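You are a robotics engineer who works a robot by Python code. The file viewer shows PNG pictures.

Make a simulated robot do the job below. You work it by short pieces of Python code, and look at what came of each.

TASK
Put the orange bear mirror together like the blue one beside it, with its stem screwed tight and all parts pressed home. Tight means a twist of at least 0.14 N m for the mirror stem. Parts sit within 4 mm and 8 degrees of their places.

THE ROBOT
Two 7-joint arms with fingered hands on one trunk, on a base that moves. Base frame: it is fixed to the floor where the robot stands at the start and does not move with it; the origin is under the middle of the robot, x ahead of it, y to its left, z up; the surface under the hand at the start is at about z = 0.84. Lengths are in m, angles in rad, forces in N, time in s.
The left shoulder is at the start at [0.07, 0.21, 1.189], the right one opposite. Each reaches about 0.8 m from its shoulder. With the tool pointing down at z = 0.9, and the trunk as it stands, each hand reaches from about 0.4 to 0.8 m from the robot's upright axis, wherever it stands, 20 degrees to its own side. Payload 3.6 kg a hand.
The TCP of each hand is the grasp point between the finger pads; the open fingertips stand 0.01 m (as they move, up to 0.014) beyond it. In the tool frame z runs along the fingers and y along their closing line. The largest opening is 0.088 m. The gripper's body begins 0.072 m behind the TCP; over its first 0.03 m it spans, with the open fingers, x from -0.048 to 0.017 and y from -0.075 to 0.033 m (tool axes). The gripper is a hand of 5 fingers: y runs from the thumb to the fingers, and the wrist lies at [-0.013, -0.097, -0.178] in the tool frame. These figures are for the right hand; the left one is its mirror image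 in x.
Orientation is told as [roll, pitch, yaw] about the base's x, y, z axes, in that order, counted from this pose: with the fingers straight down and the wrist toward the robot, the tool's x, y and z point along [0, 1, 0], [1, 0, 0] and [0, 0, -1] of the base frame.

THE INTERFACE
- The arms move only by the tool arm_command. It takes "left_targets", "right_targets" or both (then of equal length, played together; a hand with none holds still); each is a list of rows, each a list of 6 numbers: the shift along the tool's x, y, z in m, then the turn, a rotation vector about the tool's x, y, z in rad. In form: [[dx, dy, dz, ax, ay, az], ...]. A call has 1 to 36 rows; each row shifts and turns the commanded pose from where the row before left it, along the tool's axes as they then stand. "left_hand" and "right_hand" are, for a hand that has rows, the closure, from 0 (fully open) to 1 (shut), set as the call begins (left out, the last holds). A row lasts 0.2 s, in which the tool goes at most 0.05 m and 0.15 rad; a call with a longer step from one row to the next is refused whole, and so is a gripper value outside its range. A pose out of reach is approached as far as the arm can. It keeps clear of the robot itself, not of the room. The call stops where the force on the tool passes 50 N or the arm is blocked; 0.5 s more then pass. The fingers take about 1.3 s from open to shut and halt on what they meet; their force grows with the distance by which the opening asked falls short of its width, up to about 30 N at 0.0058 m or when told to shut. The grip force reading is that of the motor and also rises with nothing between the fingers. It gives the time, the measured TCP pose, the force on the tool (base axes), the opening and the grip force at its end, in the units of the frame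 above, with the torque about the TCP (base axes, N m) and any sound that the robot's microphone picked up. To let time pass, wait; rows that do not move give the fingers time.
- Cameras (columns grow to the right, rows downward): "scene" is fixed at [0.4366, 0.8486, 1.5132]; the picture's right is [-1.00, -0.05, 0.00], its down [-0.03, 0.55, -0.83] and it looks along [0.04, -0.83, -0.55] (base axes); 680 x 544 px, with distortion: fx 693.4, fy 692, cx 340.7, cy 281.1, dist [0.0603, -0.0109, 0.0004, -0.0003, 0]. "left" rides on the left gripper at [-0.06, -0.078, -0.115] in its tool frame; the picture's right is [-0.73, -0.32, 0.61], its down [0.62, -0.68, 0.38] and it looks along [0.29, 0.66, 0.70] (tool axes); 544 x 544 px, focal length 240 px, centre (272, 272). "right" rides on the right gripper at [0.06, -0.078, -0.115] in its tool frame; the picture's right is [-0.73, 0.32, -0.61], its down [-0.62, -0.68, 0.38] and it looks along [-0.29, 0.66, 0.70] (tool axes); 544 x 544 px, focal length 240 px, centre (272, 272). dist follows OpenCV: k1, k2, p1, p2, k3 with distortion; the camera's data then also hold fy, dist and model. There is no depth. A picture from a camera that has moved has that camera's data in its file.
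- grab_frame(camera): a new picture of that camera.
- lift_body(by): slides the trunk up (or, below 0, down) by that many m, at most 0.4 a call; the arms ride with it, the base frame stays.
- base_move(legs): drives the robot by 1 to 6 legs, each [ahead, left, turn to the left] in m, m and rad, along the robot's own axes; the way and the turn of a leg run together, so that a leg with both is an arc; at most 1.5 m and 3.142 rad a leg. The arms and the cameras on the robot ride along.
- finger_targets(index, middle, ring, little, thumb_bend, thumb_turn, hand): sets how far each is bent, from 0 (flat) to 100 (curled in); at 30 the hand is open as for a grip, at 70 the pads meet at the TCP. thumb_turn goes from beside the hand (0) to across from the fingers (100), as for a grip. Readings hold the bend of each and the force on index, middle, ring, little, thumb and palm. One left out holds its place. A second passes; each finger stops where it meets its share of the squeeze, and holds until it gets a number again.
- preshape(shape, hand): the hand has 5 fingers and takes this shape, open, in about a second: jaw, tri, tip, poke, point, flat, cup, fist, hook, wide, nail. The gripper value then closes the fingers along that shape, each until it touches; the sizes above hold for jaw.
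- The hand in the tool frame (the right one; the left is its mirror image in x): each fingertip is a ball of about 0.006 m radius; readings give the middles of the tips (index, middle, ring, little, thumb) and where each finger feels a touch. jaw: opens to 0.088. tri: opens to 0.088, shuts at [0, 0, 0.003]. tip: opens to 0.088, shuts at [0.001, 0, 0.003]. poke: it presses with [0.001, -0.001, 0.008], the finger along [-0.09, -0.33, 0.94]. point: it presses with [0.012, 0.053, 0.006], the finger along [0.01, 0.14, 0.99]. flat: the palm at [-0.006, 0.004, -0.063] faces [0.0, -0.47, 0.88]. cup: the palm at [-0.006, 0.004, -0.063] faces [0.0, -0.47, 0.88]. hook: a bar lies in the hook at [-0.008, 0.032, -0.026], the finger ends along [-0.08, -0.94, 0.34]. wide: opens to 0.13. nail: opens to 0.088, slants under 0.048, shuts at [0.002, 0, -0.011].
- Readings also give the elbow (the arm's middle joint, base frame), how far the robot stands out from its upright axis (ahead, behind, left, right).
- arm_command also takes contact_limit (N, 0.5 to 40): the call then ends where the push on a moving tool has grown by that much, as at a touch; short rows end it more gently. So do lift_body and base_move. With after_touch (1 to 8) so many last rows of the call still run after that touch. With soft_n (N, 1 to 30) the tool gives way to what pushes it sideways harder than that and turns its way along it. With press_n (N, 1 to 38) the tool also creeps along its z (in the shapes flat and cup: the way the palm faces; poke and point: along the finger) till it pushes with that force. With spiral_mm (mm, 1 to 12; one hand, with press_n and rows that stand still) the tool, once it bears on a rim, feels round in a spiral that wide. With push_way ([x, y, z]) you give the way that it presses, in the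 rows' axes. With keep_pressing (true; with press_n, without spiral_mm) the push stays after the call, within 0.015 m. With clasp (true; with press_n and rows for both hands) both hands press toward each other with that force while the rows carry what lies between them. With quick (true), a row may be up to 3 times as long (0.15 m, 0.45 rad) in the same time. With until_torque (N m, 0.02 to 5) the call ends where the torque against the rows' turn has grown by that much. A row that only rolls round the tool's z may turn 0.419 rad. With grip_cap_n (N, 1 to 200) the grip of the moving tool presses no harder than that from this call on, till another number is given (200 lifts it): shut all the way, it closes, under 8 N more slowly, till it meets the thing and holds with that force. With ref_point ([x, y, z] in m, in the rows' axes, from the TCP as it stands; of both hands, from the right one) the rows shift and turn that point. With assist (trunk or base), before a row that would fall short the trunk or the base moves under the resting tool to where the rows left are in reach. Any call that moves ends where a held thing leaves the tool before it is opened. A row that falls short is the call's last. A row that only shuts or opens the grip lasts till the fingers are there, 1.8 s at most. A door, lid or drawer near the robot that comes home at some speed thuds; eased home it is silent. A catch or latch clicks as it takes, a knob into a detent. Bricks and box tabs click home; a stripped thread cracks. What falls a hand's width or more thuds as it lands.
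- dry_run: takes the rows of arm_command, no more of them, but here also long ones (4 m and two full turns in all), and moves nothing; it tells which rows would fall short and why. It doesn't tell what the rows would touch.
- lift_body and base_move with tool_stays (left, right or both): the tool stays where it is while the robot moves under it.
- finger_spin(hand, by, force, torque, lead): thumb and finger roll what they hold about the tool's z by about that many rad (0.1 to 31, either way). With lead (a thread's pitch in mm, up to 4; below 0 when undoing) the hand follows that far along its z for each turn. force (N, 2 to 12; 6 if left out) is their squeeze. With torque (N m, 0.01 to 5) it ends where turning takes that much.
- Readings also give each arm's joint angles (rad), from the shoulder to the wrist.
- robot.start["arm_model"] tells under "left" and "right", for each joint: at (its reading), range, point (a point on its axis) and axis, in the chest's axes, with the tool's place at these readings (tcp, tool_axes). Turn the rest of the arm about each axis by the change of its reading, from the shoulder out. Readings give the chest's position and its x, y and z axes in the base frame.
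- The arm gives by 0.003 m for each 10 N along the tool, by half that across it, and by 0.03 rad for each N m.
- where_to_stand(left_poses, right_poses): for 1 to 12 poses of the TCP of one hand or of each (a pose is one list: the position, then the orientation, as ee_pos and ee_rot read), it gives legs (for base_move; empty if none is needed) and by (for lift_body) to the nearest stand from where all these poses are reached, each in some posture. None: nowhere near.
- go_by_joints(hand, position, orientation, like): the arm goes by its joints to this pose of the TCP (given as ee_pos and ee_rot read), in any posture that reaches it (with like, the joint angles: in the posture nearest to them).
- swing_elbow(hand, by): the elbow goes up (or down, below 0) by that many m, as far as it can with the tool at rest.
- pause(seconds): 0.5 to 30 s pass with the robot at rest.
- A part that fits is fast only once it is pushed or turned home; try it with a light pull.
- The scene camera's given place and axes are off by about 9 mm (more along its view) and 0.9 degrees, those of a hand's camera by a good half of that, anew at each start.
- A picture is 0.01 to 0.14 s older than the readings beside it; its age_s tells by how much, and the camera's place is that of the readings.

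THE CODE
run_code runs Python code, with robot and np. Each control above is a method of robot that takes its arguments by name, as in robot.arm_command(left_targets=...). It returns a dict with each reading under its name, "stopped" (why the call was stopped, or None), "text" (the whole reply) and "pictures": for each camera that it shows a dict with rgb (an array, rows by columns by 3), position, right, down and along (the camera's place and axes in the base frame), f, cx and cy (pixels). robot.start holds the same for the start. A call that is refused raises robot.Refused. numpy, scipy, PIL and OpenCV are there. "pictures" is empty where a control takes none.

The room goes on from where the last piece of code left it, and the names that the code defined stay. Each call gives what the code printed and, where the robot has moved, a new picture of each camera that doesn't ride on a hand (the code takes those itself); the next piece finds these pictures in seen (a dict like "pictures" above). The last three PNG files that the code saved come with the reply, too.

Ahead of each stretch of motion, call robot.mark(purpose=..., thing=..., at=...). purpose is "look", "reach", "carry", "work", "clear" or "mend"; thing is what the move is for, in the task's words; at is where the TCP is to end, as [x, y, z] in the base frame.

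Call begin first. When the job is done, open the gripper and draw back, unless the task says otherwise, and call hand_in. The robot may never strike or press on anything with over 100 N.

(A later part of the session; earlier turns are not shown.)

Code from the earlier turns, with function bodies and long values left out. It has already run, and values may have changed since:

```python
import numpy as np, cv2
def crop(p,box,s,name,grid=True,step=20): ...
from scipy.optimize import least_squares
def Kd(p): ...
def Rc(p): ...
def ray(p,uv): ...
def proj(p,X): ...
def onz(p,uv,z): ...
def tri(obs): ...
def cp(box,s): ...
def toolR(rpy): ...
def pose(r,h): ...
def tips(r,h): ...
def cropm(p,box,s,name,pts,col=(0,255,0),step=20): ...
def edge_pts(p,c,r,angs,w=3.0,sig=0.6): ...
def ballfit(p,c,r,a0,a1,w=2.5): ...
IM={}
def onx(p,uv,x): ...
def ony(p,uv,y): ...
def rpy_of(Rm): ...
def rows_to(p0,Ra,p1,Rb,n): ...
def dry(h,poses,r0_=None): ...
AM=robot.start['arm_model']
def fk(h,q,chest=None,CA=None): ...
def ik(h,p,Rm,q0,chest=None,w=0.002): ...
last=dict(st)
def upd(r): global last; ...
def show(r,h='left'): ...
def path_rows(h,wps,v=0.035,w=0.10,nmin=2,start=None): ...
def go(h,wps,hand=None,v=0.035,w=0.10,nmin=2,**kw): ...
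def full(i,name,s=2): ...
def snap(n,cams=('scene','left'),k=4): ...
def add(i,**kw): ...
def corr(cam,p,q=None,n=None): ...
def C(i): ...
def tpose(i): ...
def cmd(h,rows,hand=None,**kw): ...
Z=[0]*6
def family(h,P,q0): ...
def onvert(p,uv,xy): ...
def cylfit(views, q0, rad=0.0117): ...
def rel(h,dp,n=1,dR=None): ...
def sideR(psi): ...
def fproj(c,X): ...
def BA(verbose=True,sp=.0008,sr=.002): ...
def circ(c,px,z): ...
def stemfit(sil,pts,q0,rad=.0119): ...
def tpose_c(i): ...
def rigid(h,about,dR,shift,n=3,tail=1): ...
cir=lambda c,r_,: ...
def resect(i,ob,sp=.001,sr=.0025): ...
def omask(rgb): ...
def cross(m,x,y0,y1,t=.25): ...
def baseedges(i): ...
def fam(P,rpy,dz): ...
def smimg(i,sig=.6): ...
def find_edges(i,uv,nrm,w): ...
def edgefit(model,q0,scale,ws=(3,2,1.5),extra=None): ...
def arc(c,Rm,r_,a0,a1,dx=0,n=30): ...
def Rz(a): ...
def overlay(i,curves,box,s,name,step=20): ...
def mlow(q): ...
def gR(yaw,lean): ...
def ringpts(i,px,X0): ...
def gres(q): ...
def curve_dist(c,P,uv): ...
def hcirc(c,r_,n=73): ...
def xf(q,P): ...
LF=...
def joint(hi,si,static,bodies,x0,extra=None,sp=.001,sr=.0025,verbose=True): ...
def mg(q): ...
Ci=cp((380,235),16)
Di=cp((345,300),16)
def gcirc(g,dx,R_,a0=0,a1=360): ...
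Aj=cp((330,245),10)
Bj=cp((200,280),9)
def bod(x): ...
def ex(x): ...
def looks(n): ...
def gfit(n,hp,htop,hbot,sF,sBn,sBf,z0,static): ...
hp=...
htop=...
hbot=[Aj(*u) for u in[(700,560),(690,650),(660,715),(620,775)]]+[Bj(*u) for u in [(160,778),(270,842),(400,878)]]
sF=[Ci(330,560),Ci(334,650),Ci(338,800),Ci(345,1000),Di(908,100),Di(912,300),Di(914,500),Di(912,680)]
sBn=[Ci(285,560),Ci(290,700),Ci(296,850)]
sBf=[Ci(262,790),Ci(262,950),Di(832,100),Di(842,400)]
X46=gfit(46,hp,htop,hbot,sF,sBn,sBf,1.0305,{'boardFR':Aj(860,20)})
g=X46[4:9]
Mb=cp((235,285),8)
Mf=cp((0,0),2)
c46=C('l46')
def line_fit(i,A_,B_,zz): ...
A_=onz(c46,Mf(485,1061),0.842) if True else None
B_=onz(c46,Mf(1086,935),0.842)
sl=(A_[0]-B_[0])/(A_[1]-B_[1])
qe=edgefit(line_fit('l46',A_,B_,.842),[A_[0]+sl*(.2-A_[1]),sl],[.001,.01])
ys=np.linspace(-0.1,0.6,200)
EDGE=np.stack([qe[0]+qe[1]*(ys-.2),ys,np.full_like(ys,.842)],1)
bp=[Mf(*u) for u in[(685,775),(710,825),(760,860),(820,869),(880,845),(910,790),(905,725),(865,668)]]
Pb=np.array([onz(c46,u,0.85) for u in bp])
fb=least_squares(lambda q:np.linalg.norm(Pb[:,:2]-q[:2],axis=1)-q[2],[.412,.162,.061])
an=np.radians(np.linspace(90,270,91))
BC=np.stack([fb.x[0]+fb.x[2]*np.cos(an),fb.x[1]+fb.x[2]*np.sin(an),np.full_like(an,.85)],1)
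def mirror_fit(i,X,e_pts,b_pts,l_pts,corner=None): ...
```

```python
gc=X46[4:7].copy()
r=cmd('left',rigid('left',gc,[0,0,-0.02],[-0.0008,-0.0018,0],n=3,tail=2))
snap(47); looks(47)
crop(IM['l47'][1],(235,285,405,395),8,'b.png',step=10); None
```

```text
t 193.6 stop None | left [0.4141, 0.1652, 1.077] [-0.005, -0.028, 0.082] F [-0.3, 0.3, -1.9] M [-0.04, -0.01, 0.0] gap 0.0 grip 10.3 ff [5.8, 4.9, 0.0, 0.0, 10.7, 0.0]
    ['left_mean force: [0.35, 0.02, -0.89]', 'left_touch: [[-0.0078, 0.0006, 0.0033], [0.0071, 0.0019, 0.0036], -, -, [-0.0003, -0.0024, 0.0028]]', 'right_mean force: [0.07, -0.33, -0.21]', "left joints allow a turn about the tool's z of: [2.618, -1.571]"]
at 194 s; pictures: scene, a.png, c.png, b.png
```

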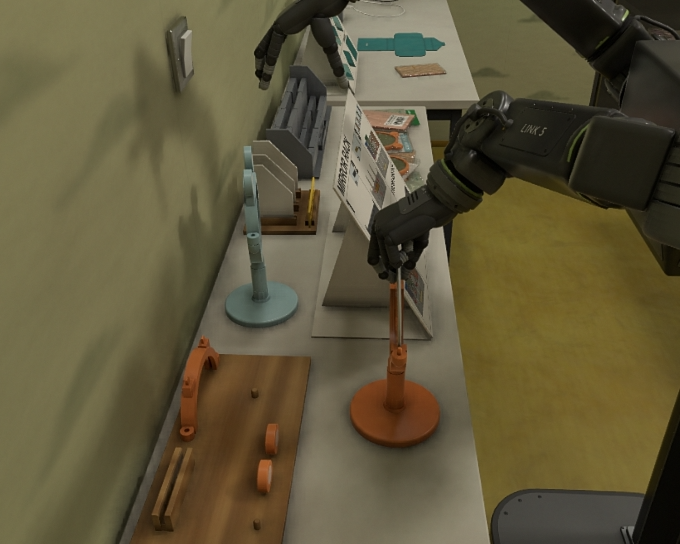

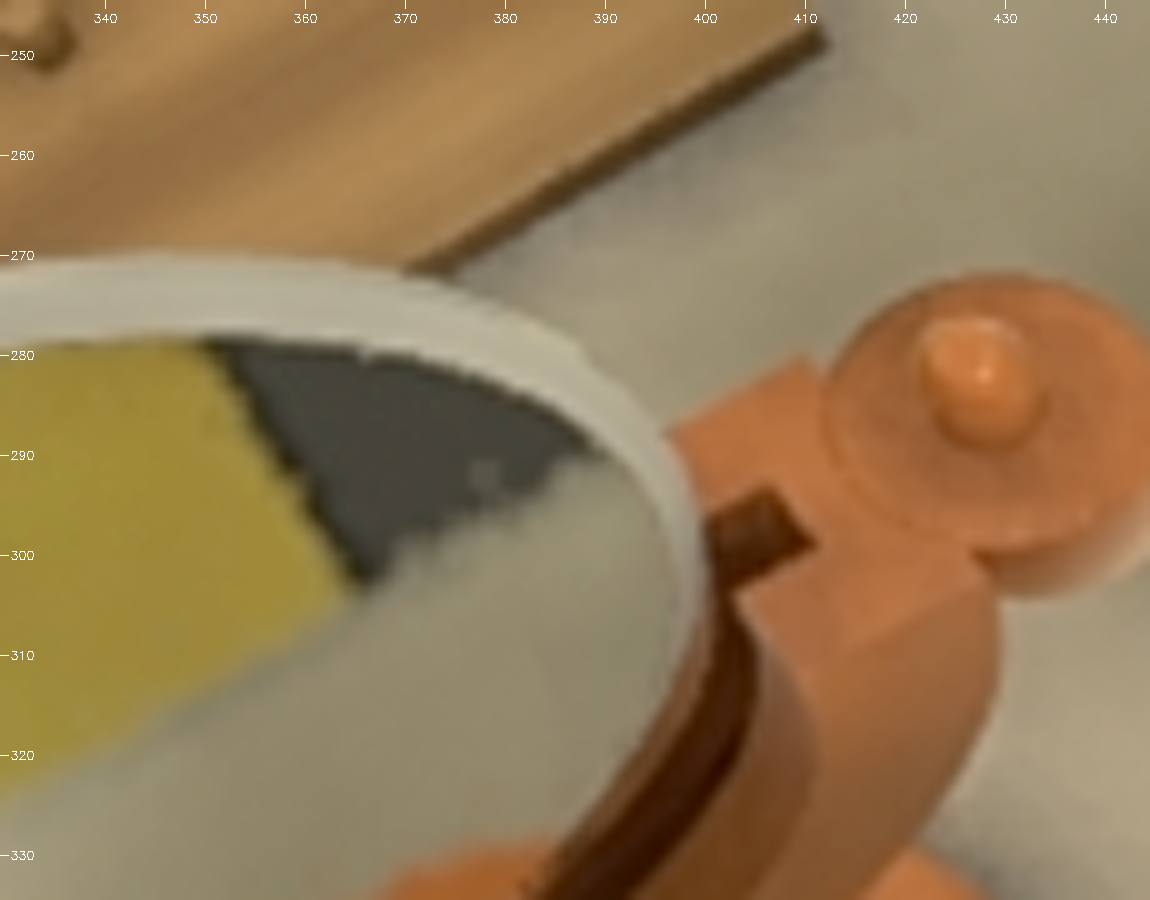

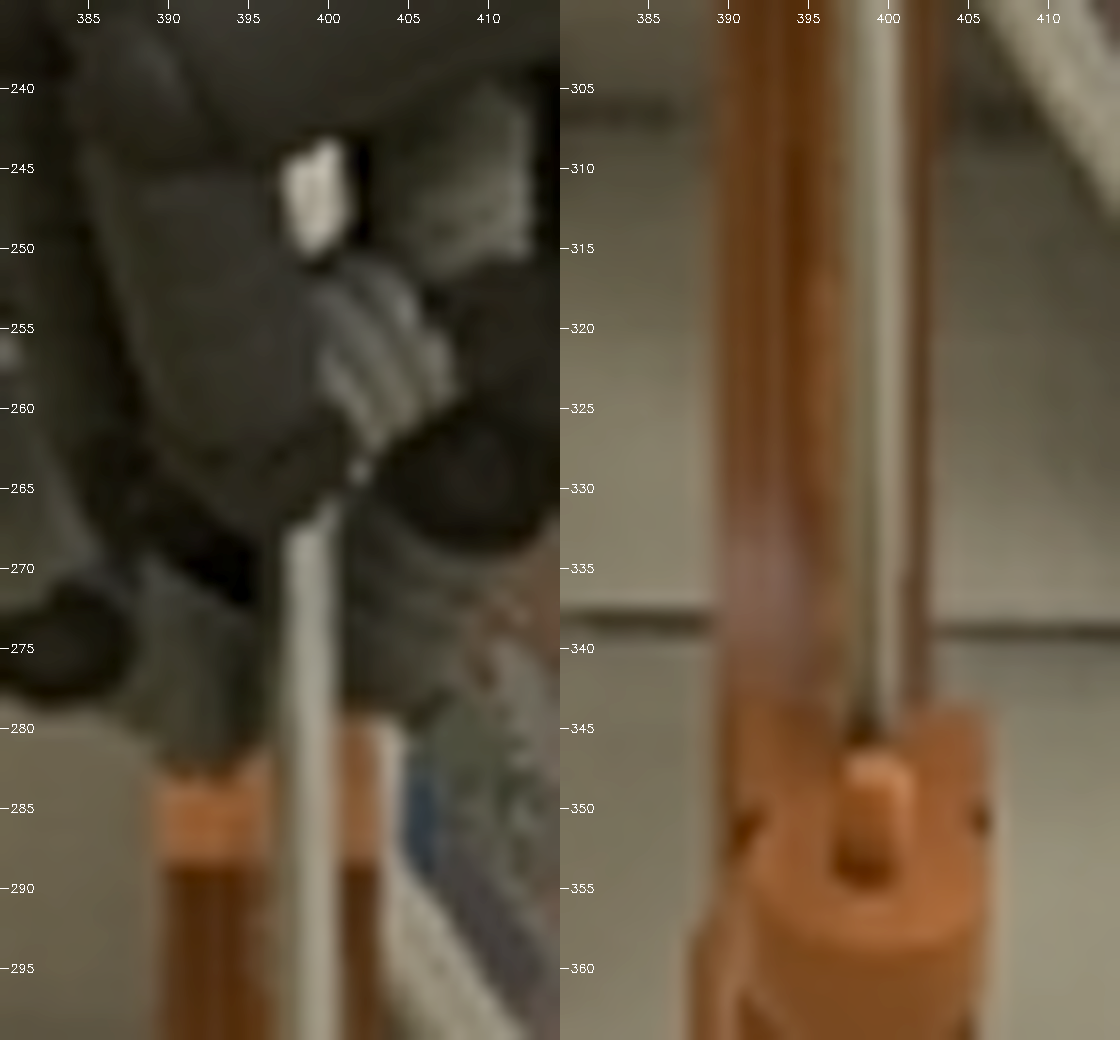

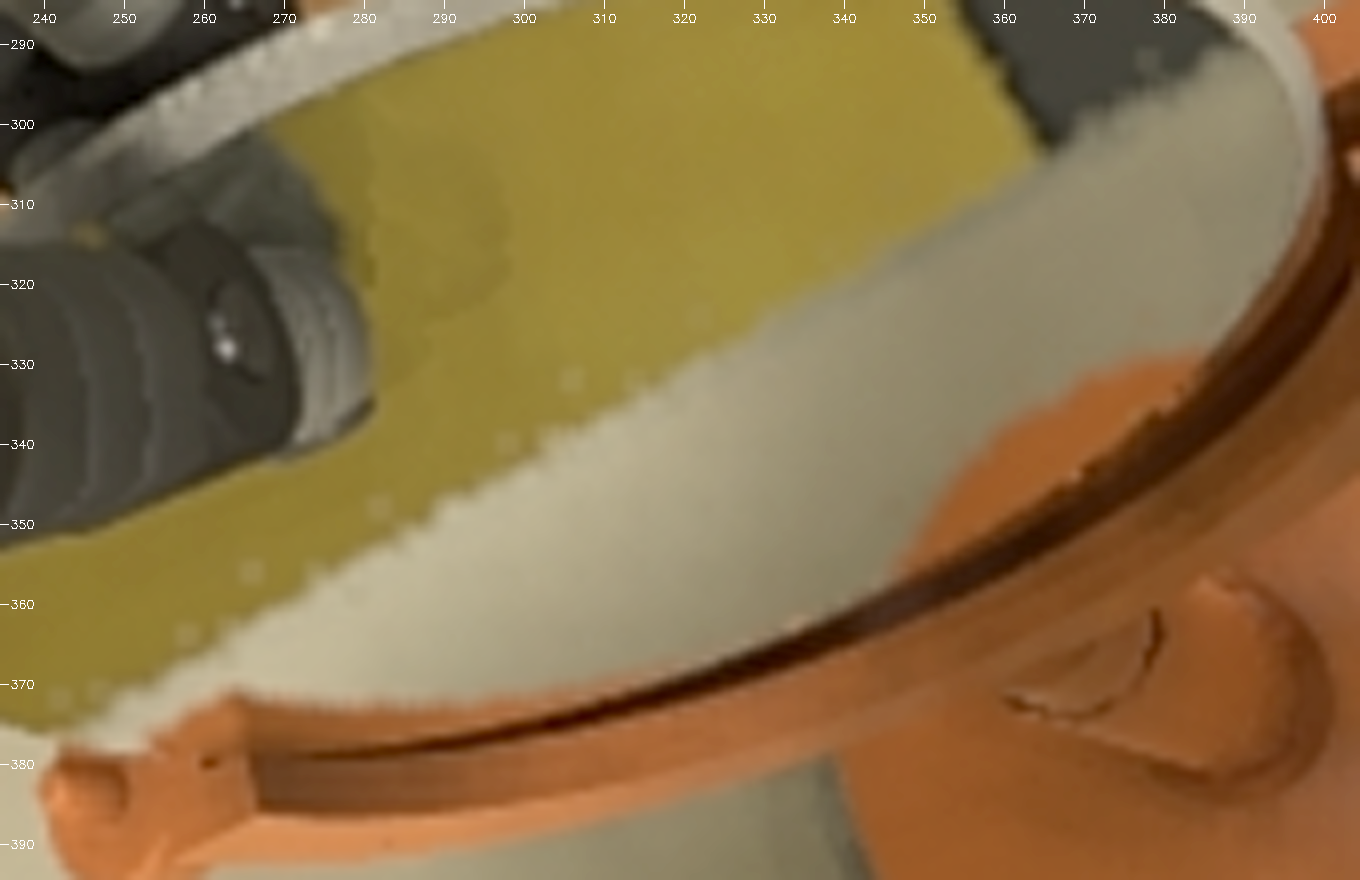

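```python
hp=dict(inB=Aj(665,432),inF=Aj(800,678),grB=Aj(703,520),grF=Aj(735,592),grbB=Aj(775,488),grbF=Aj(817,545),outB=Aj(805,355),LinF=Mb(255,815))
htop=[Aj(*u) for u in[(20,260),(200,250),(350,260),(480,290),(580,343)]]+[Mb(*u) for u in [(60,160),(170,85),(290,10)]]
hbot=[Aj(*u) for u in[(706,560),(700,640),(665,715),(620,775)]]+[Mb(*u) for u in [(0,722),(60,742),(140,755)]]
sF=[Ci(334,560),Ci(336,650),Ci(338,800),Ci(342,1000),Di(902,100),Di(905,300),Di(905,500),Di(900,680)]
sBn=[Ci(285,560),Ci(288,700),Ci(292,850)]
X47=gfit(47,hp,htop,hbot,sF,sBn,None,1.0312,{'boardFR':Aj(822,25)})
m47=mirror_fit('l47',X47,[Mb(*u) for u in[(80,732),(200,655),(350,565),(500,473),(640,385),(800,298),(950,208),(1060,148),(1220,58)]],[Mb(*u) for u in[(900,560),(950,478),(1020,415),(1100,372),(1190,354)]],[Mb(*u) for u in[(300,705),(400,708),(560,692),(700,657)]],Mb(232,690))
```

```text
cam [-0.0002  0.0024 -0.0005 -0.0039 -0.0025 -0.0054] 
res [[-0.2, -0.1], [-3.0, 1.8], [-0.1, -0.2], [-1.2, 0.8], [0.2, -0.1], [-0.2, -0.6], [0.5, 0.1], [0.5, -0.4], [0.7, -0.3], [0.4, -0.0], [-0.2, 0.2], [-0.1, 0.0], [0.1, 0.1], [0.3, -0.3], [0.1, -0.1], [0.4, 0.4, 0.2, -0.2, -0.2, 0.3, -0.1, -1.6], [0.2, -0.3, -0.0, 0.5, 0.9, 0.2, -0.2], [-0.1, -0.1, -0.2, -0.0, -0.1, 0.2, 0.4, 0.3], [0.0, 0.0, 0.2], [0.1, -0.3, 0.1]]
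sd [0.0002 0.0003 0.0003 0.0031 0.0002 0.0004 0.0007 0.0031 0.003 ]
[0.4123 0.1619 1.0105 0.0069 0.4124 0.1644 1.0302 0.0096 0.0126] frame yaw 0.39666988906776174 glass yaw/lean [0.5529 0.7226] centre rel [0.0001 0.0025 0.0198]
-1 [ 0.     -0.0559  0.    ]
1 [-0.0003  0.061   0.    ]
[array([-0.7, -0.1,  0.1,  0.4,  0.9,  0. ,  0.2, -0.4, -0.9]), array([ 0.1, -0.2, -0.3, -0.3,  0.1]), array([ 0.4,  0. , -0.1, -0.4]), array([ 0.4, -0.1])]
face offset -0.002517328334581255 yaw rel 0.33340128873707103 lean 1.1546243881058629 near -0.00285191797216537 far -0.00218273869699714
at 194 s; pictures: none, as the robot has not moved
```

```python
rows=rel('left',[0,-0.0015,-0.005],4)+rel('left',[-0.0003,-0.0007,-0.018],12)
r=cmd('left',rows+[Z,Z],contact_limit=3.0)
snap(48); looks(48)
crop(IM['l48'][1],(215,255,445,415),6,'b.png',step=10); None
```

```text
t 197.5 stop stopped in row 17 (left hand): the force on the tool changed by as much as was asked; the commanded pose now lies on the row's line, as far along as the tool got | left [0.4149, 0.1639, 1.0562] [-0.005, -0.028, 0.082] F [0.1, -0.6, -0.2] M [-0.04, 0.01, 0.03] gap 0.0 grip 11.5 ff [6.0, 5.2, 0.0, 0.0, 11.3, 0.0]
    ['left_touch: [[-0.0066, 0.0018, 0.0032], [0.0065, 0.0019, 0.0025], -, -, [-0.0004, -0.0029, 0.0029]]', "left joints allow a turn about the tool's z of: [2.618, -1.571]", "stopped in row 17 (left hand): the force on the tool changed by as much as was asked; the commanded pose now lies on the row's line, as far along as the tool got"]
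at 198 s; pictures: scene, a.png, c.png, b.png
```

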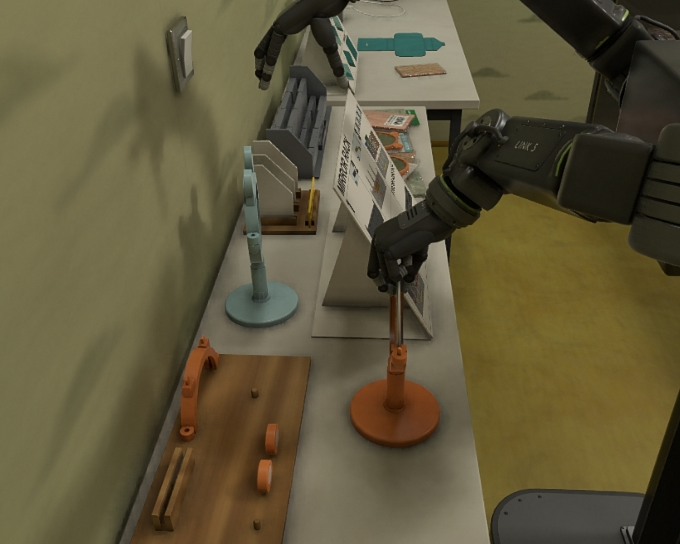

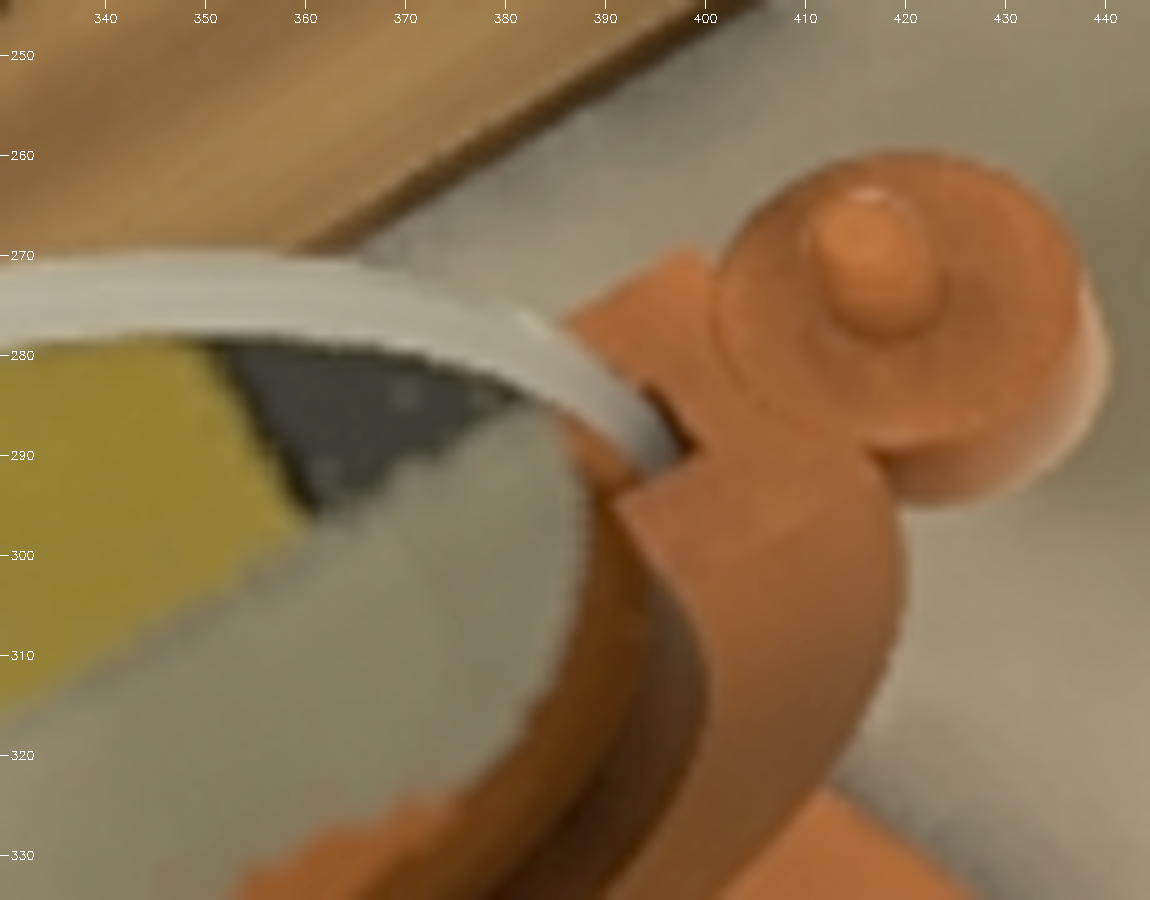

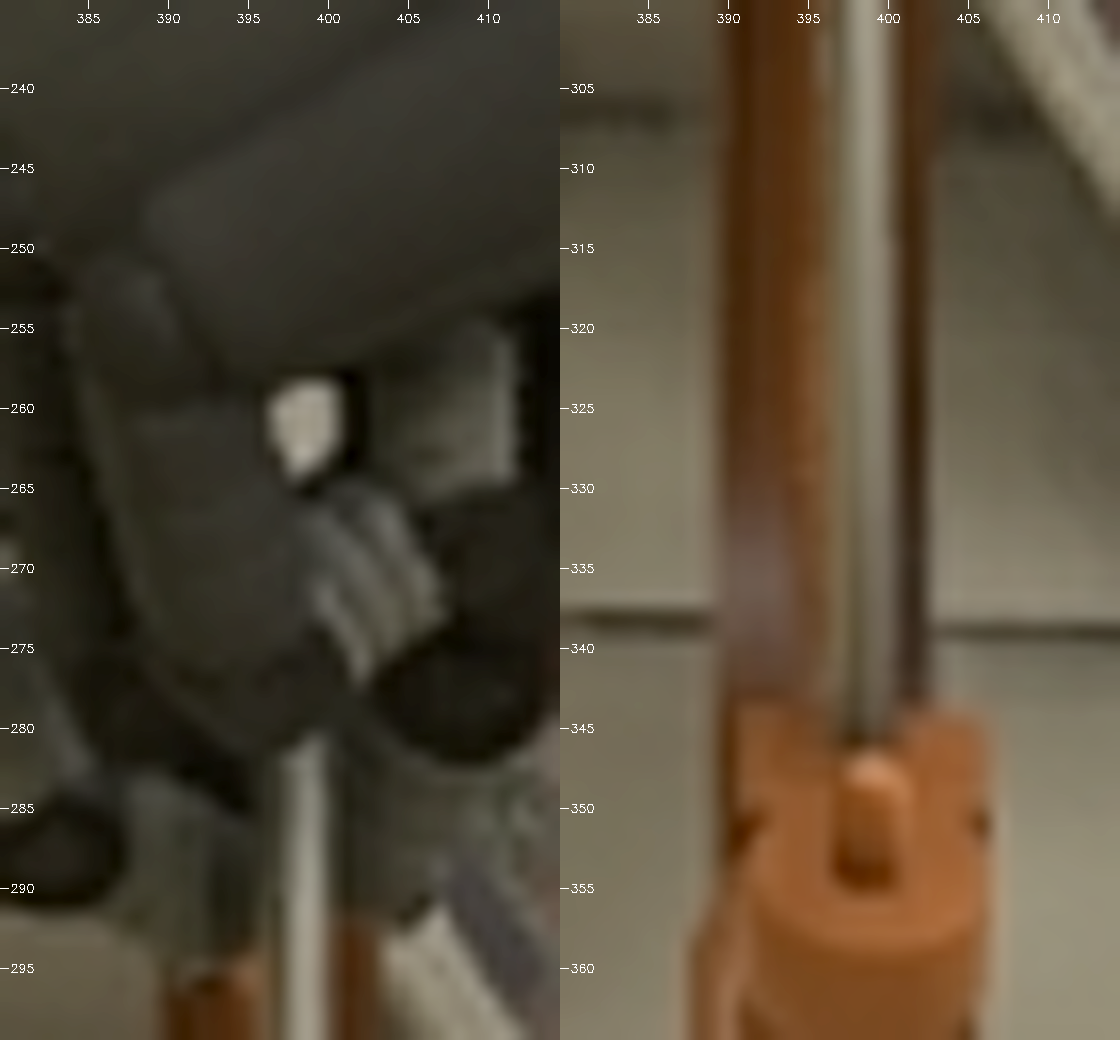

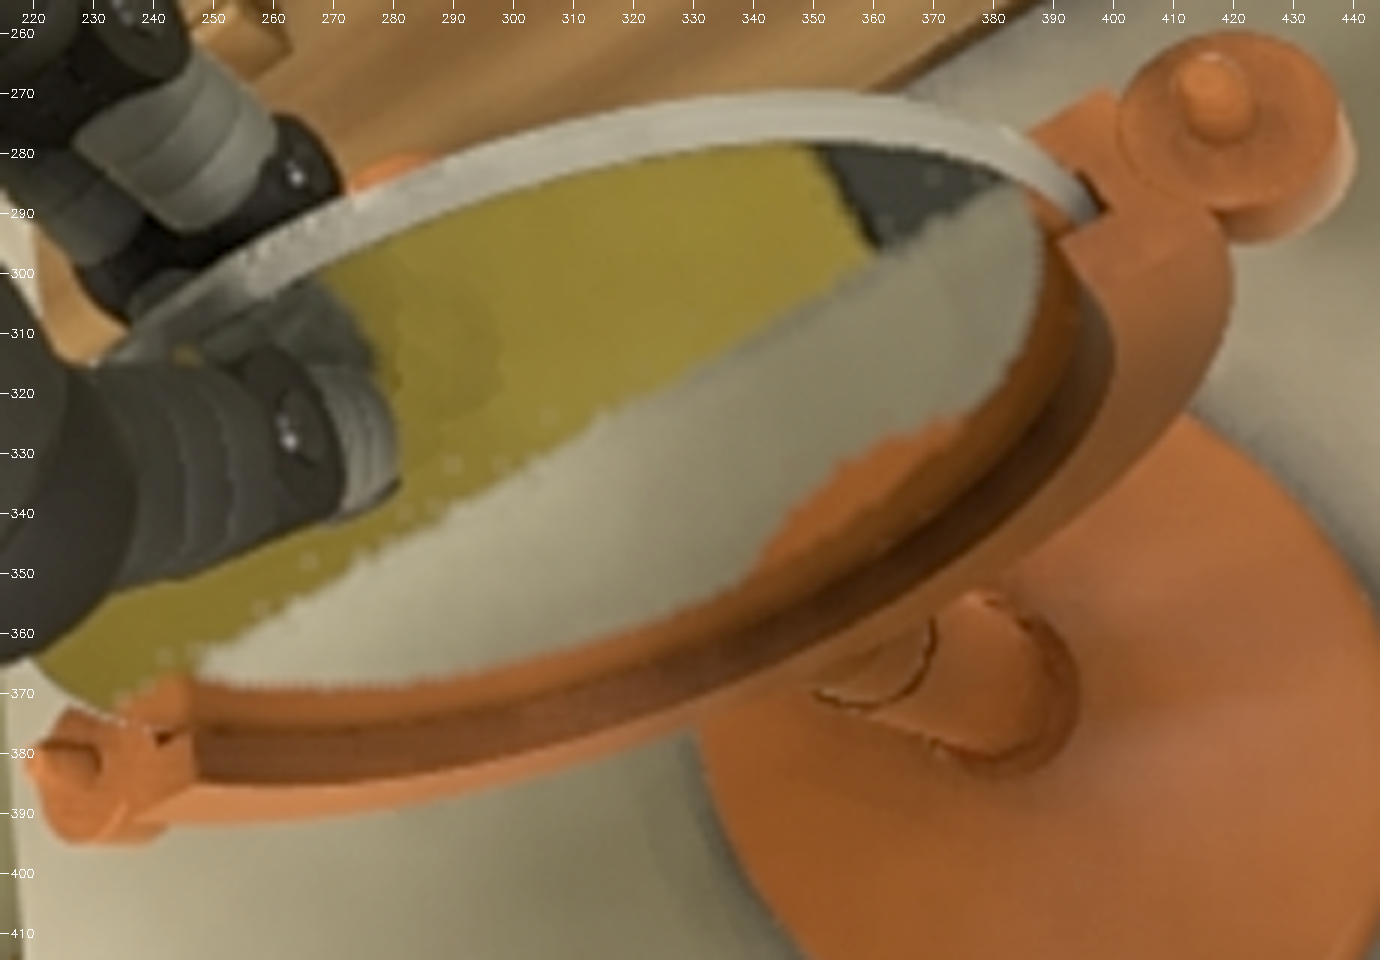

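```python
robot.mark(purpose="work", thing="mirror glass", at=[0.4145,0.164,1.055])
r=cmd('left',[Z]*6,press_n=6)
snap(49)
print(last['left_joint angles'],last['left_elbow'])
```

```text
t 198.9 stop None | left [0.4145, 0.1625, 1.0544] [-0.005, -0.03, 0.081] F [-0.2, 0.0, 6.3] M [-0.03, 0.01, -0.01] gap 0.0 grip 11.1 ff [5.6, 5.8, 0.0, 0.1, 11.5, 0.0]
    ['left_mean force: [-0.09, -0.79, 2.98]', 'left_touch: [[-0.0071, 0.001, 0.0037], [0.007, 0.0024, 0.0029], -, -, [-0.0003, -0.0033, 0.0021]]', 'right_mean force: [0.36, -0.11, 0.01]', "left joints allow a turn about the tool's z of: [2.618, -1.571]"]
[2.239, 0.888, -2.143, 2.368, 1.129, -1.229, 1.637] [0.2114, 0.4313, 1.3106]
at 199 s; pictures: scene
```

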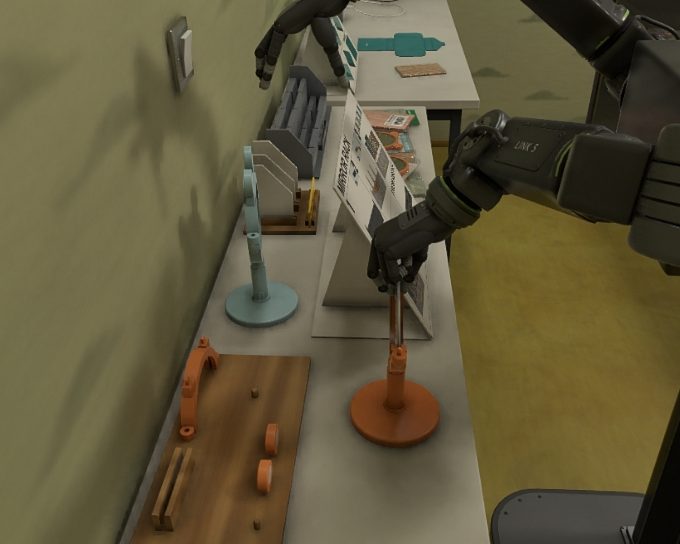

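```python
MIR=np.vstack([np.stack([np.full(60,.4123),.162+.064*np.cos(np.linspace(0,np.pi,60)),1.0104+.064*np.sin(np.linspace(0,np.pi,60))],1),[[.4123,.162+.085,1.02],[.4123,.162-.085,1.02]]])
def segd(a,b,P):
    t=np.clip((P-a)@(b-a)/((b-a)@(b-a)),0,1); return np.linalg.norm(a+np.outer(t,b-a)-P,axis=1).min()
def armpath(poses,q=None,dz=0,M=None):
    M=MIR if M is None else M
    q=np.array(last['left_joint angles'] if q is None else q); ch=np.array(last['chest position'])+[0,0,dz]
    for ps in poses:
        q,e=ik('left',np.array(ps[:3]),toolR(ps[3:]),q,chest=ch); t,Rm,J=fk('left',q,ch)
        print(np.round(ps,3),'err',round(e,4),'q',np.round(q,2),'elbow',np.round(J[3],3),'wrist',np.round(J[5],3),'fore',round(segd(J[3],J[5],M),3),'hand',round(segd(J[5],t,M),3))
    return q
UP=[[.414,.163,1.10,0,-.03,.08],[.5,.16,1.11,0,-.06,.05],[.6,.15,1.06,0,-.1,.0],[.665,.147,.98,0,-.15,-.017],[.6785,.147,.916,0,-.15,-.017]]
armpath(UP); print(); armpath(UP,dz=.08)
print(dry('left',UP,last)['text'])
print(last['chest position'],AM['left']['range'])
```

```text
[ 0.414  0.163  1.1    0.    -0.03   0.08 ] err 0.0 q [ 2.33  0.89 -2.08  2.32  1.29 -1.26  1.53] elbow [0.199 0.433 1.324] wrist [0.311 0.167 1.275] fore 0.225 hand 0.026
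[ 0.5   0.16  1.11  0.   -0.06  0.05] err 0.0 q [ 2.23  0.78 -2.07  2.    1.29 -1.14  1.34] elbow [0.23  0.407 1.324] wrist [0.392 0.167 1.282] fore 0.208 hand 0.093
[ 0.6   0.15  1.06  0.   -0.1   0.  ] err 0.0 q [ 2.02  0.6  -2.09  1.62  1.22 -0.92  1.2 ] elbow [0.282 0.363 1.291] wrist [0.486 0.163 1.227] fore 0.169 hand 0.147
[ 0.665  0.147  0.98   0.    -0.15  -0.017] err 0.0 q [ 1.79  0.46 -2.12  1.29  1.11 -0.71  1.19] elbow [0.318 0.322 1.236] wrist [0.543 0.162 1.141] fore 0.12 hand 0.147
[ 0.678  0.147  0.916  0.    -0.15  -0.017] err 0.0 q [ 1.64  0.39 -2.13  1.14  1.04 -0.61  1.22] elbow [0.329 0.302 1.195] wrist [0.556 0.162 1.077] fore 0.082 hand 0.144

[ 0.414  0.163  1.1    0.    -0.03   0.08 ] err 0.0 q [ 2.15  0.87 -2.19  2.37  1.   -1.21  1.7 ] elbow [0.224 0.429 1.373] wrist [0.311 0.167 1.275] fore 0.225 hand 0.026
[ 0.5   0.16  1.11  0.   -0.06  0.05] err 0.0 q [ 2.09  0.77 -2.16  2.05  1.06 -1.06  1.51] elbow [0.249 0.405 1.374] wrist [0.392 0.167 1.282] fore 0.208 hand 0.093
[ 0.6   0.15  1.06  0.   -0.1   0.  ] err 0.0 q [ 1.89  0.58 -2.17  1.62  1.02 -0.82  1.37] elbow [0.297 0.357 1.338] wrist [0.486 0.163 1.227] fore 0.17 hand 0.147
[ 0.665  0.147  0.98   0.    -0.15  -0.017] err 0.0 q [ 1.64  0.4  -2.17  1.2   0.95 -0.61  1.34] elbow [0.327 0.308 1.274] wrist [0.543 0.162 1.141] fore 0.129 hand 0.147
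[ 0.678  0.147  0.916  0.    -0.15  -0.017] err 0.0 q [ 1.48  0.3  -2.18  0.96  0.94 -0.49  1.32] elbow [0.332 0.278 1.225] wrist [0.556 0.162 1.077] fore 0.089 hand 0.144
every row is in reach
left fingertips at the last pose, as now bent (base frame): [[0.683, 0.141, 0.911], [0.684, 0.155, 0.912], [0.666, 0.169, 0.968], [0.664, 0.179, 0.972], [0.672, 0.148, 0.911]]
[-0.0329, 0.001, 1.1892] [[-1.15192, 2.96706], [-0.40143, 2.56563], [-2.56563, 2.56563], [0.03491, 2.51327], [-2.86234, 2.86234], [-1.41372, 1.41372], [-3.00197, 3.00197]]
at 199 s; pictures: scene
```

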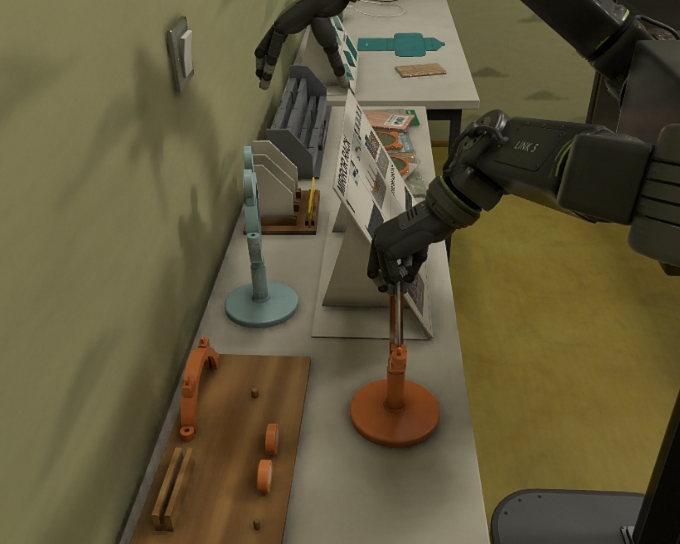

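```python
robot.mark(purpose="clear", thing="mirror glass", at=[0.414,0.163,1.095])
r=cmd('left',[Z]*3+rel('left',[0,0,0.012],2),hand=0.59)
robot.mark(purpose="reach", thing="upper frame", at=[0.6785,0.147,0.916])
Ru_=toolR([0,-.14,-.017])
r=go('left',[([.417,.163,1.10],None),([.49,.16,1.115],toolR([0,-.06,.05])),([.60,.15,1.06],toolR([0,-.11,.0])),([.668,.147,.962],Ru_)],v=0.03)
print(r['left_elbow'],r['left_fingertips'])
snap(50)
crop(IM['l50'][1],(0,0,544,544),2,'a.png',step=40)
crop(IM['s50'][1],(130,230,480,500),3,'b.png',step=20); None
```

```text
t 202.6 stop None | left [0.4141, 0.1616, 1.0643] [-0.004, -0.027, 0.081] F [-0.6, -0.3, -0.2] M [-0.02, 0.0, 0.0] gap 0.0342 grip 0.0 ff [0.0, 0.1, 0.0, 0.0, 0.1, 0.0]
    ["left joints allow a turn about the tool's z of: [2.618, -1.571]"]
t 206.1 stop None | left [0.6678, 0.1505, 0.9643] [0.002, -0.14, -0.018] F [0.3, 0.4, -0.1] M [0.0, 0.02, 0.01] gap 0.0342 grip 0.1 ff [0.0, 0.0, 0.0, 0.0, 0.1, 0.1]
    ["left joints allow a turn about the tool's z of: [0.349, -1.396]"]
[0.319, 0.3218, 1.2268] [[-0.0083, 0.0241, 0.0038], [0.0069, 0.024, 0.0029], [0.0208, -0.0072, -0.0473], [0.0301, -0.007, -0.0527], [0.0004, -0.0254, 0.0034]]
at 206 s; pictures: scene, a.png, b.png
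```

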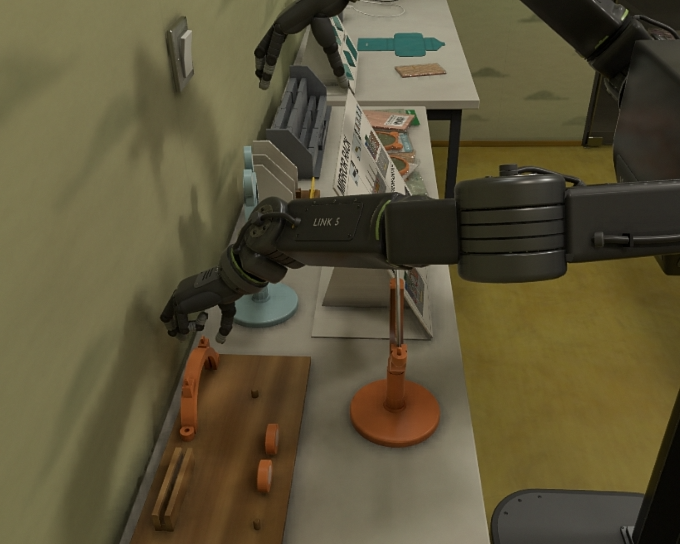

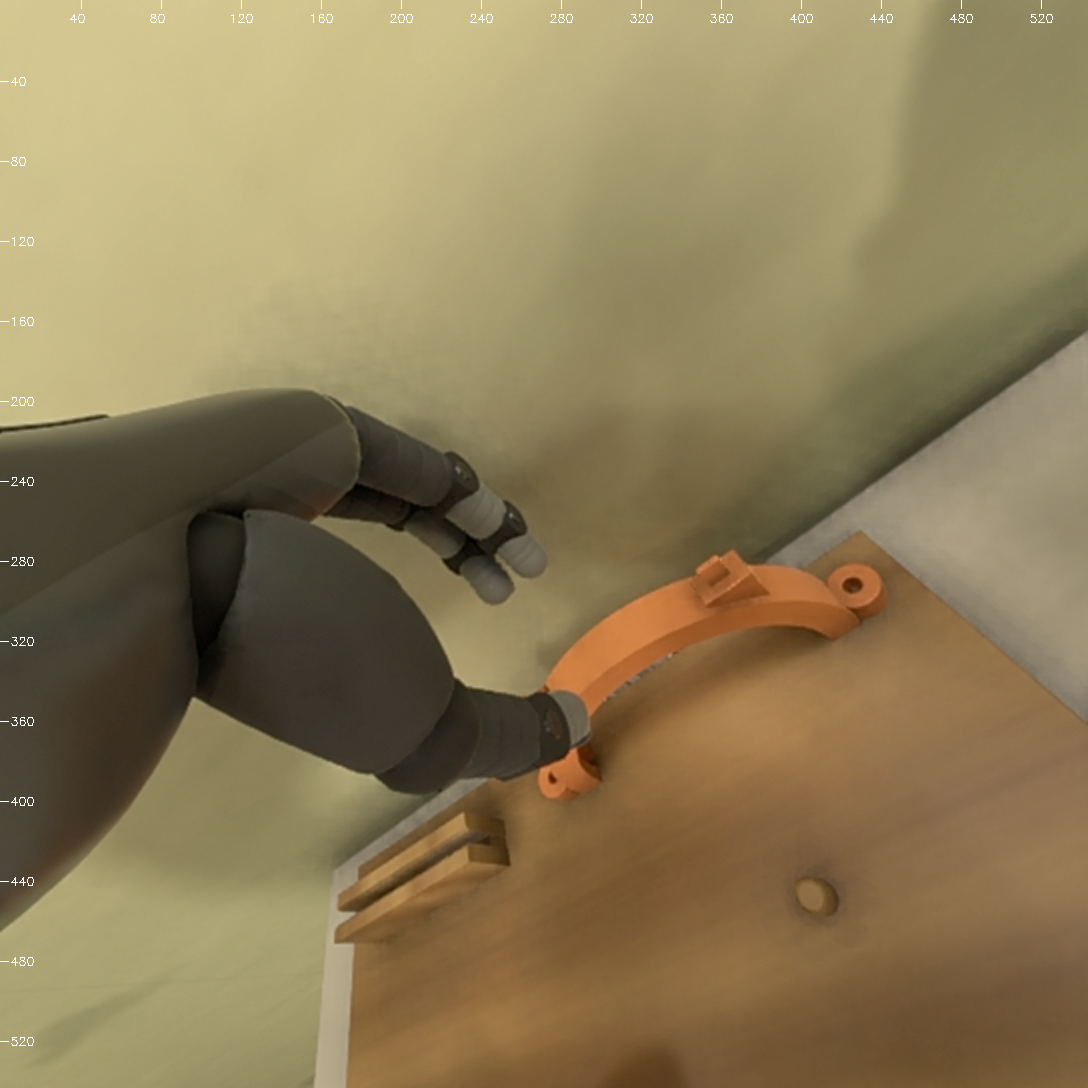

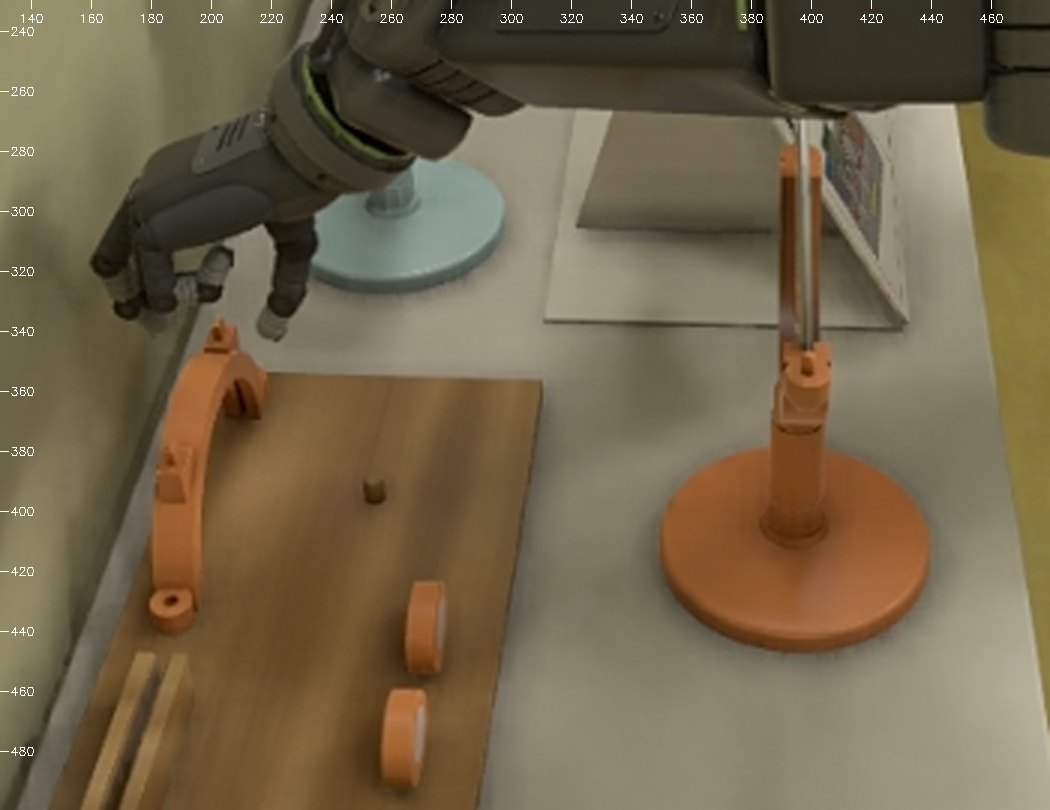

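```python
crop(IM['l50'][1],(335,255,455,330),11,'a.png',step=10)
crop(IM['l50'][1],(215,215,345,410),6,'b.png',step=10)
crop(IM['s50'][1],(150,295,240,450),8,'c.png',step=10); None
```

```text
at 206 s; pictures: a.png, b.png, c.png
```

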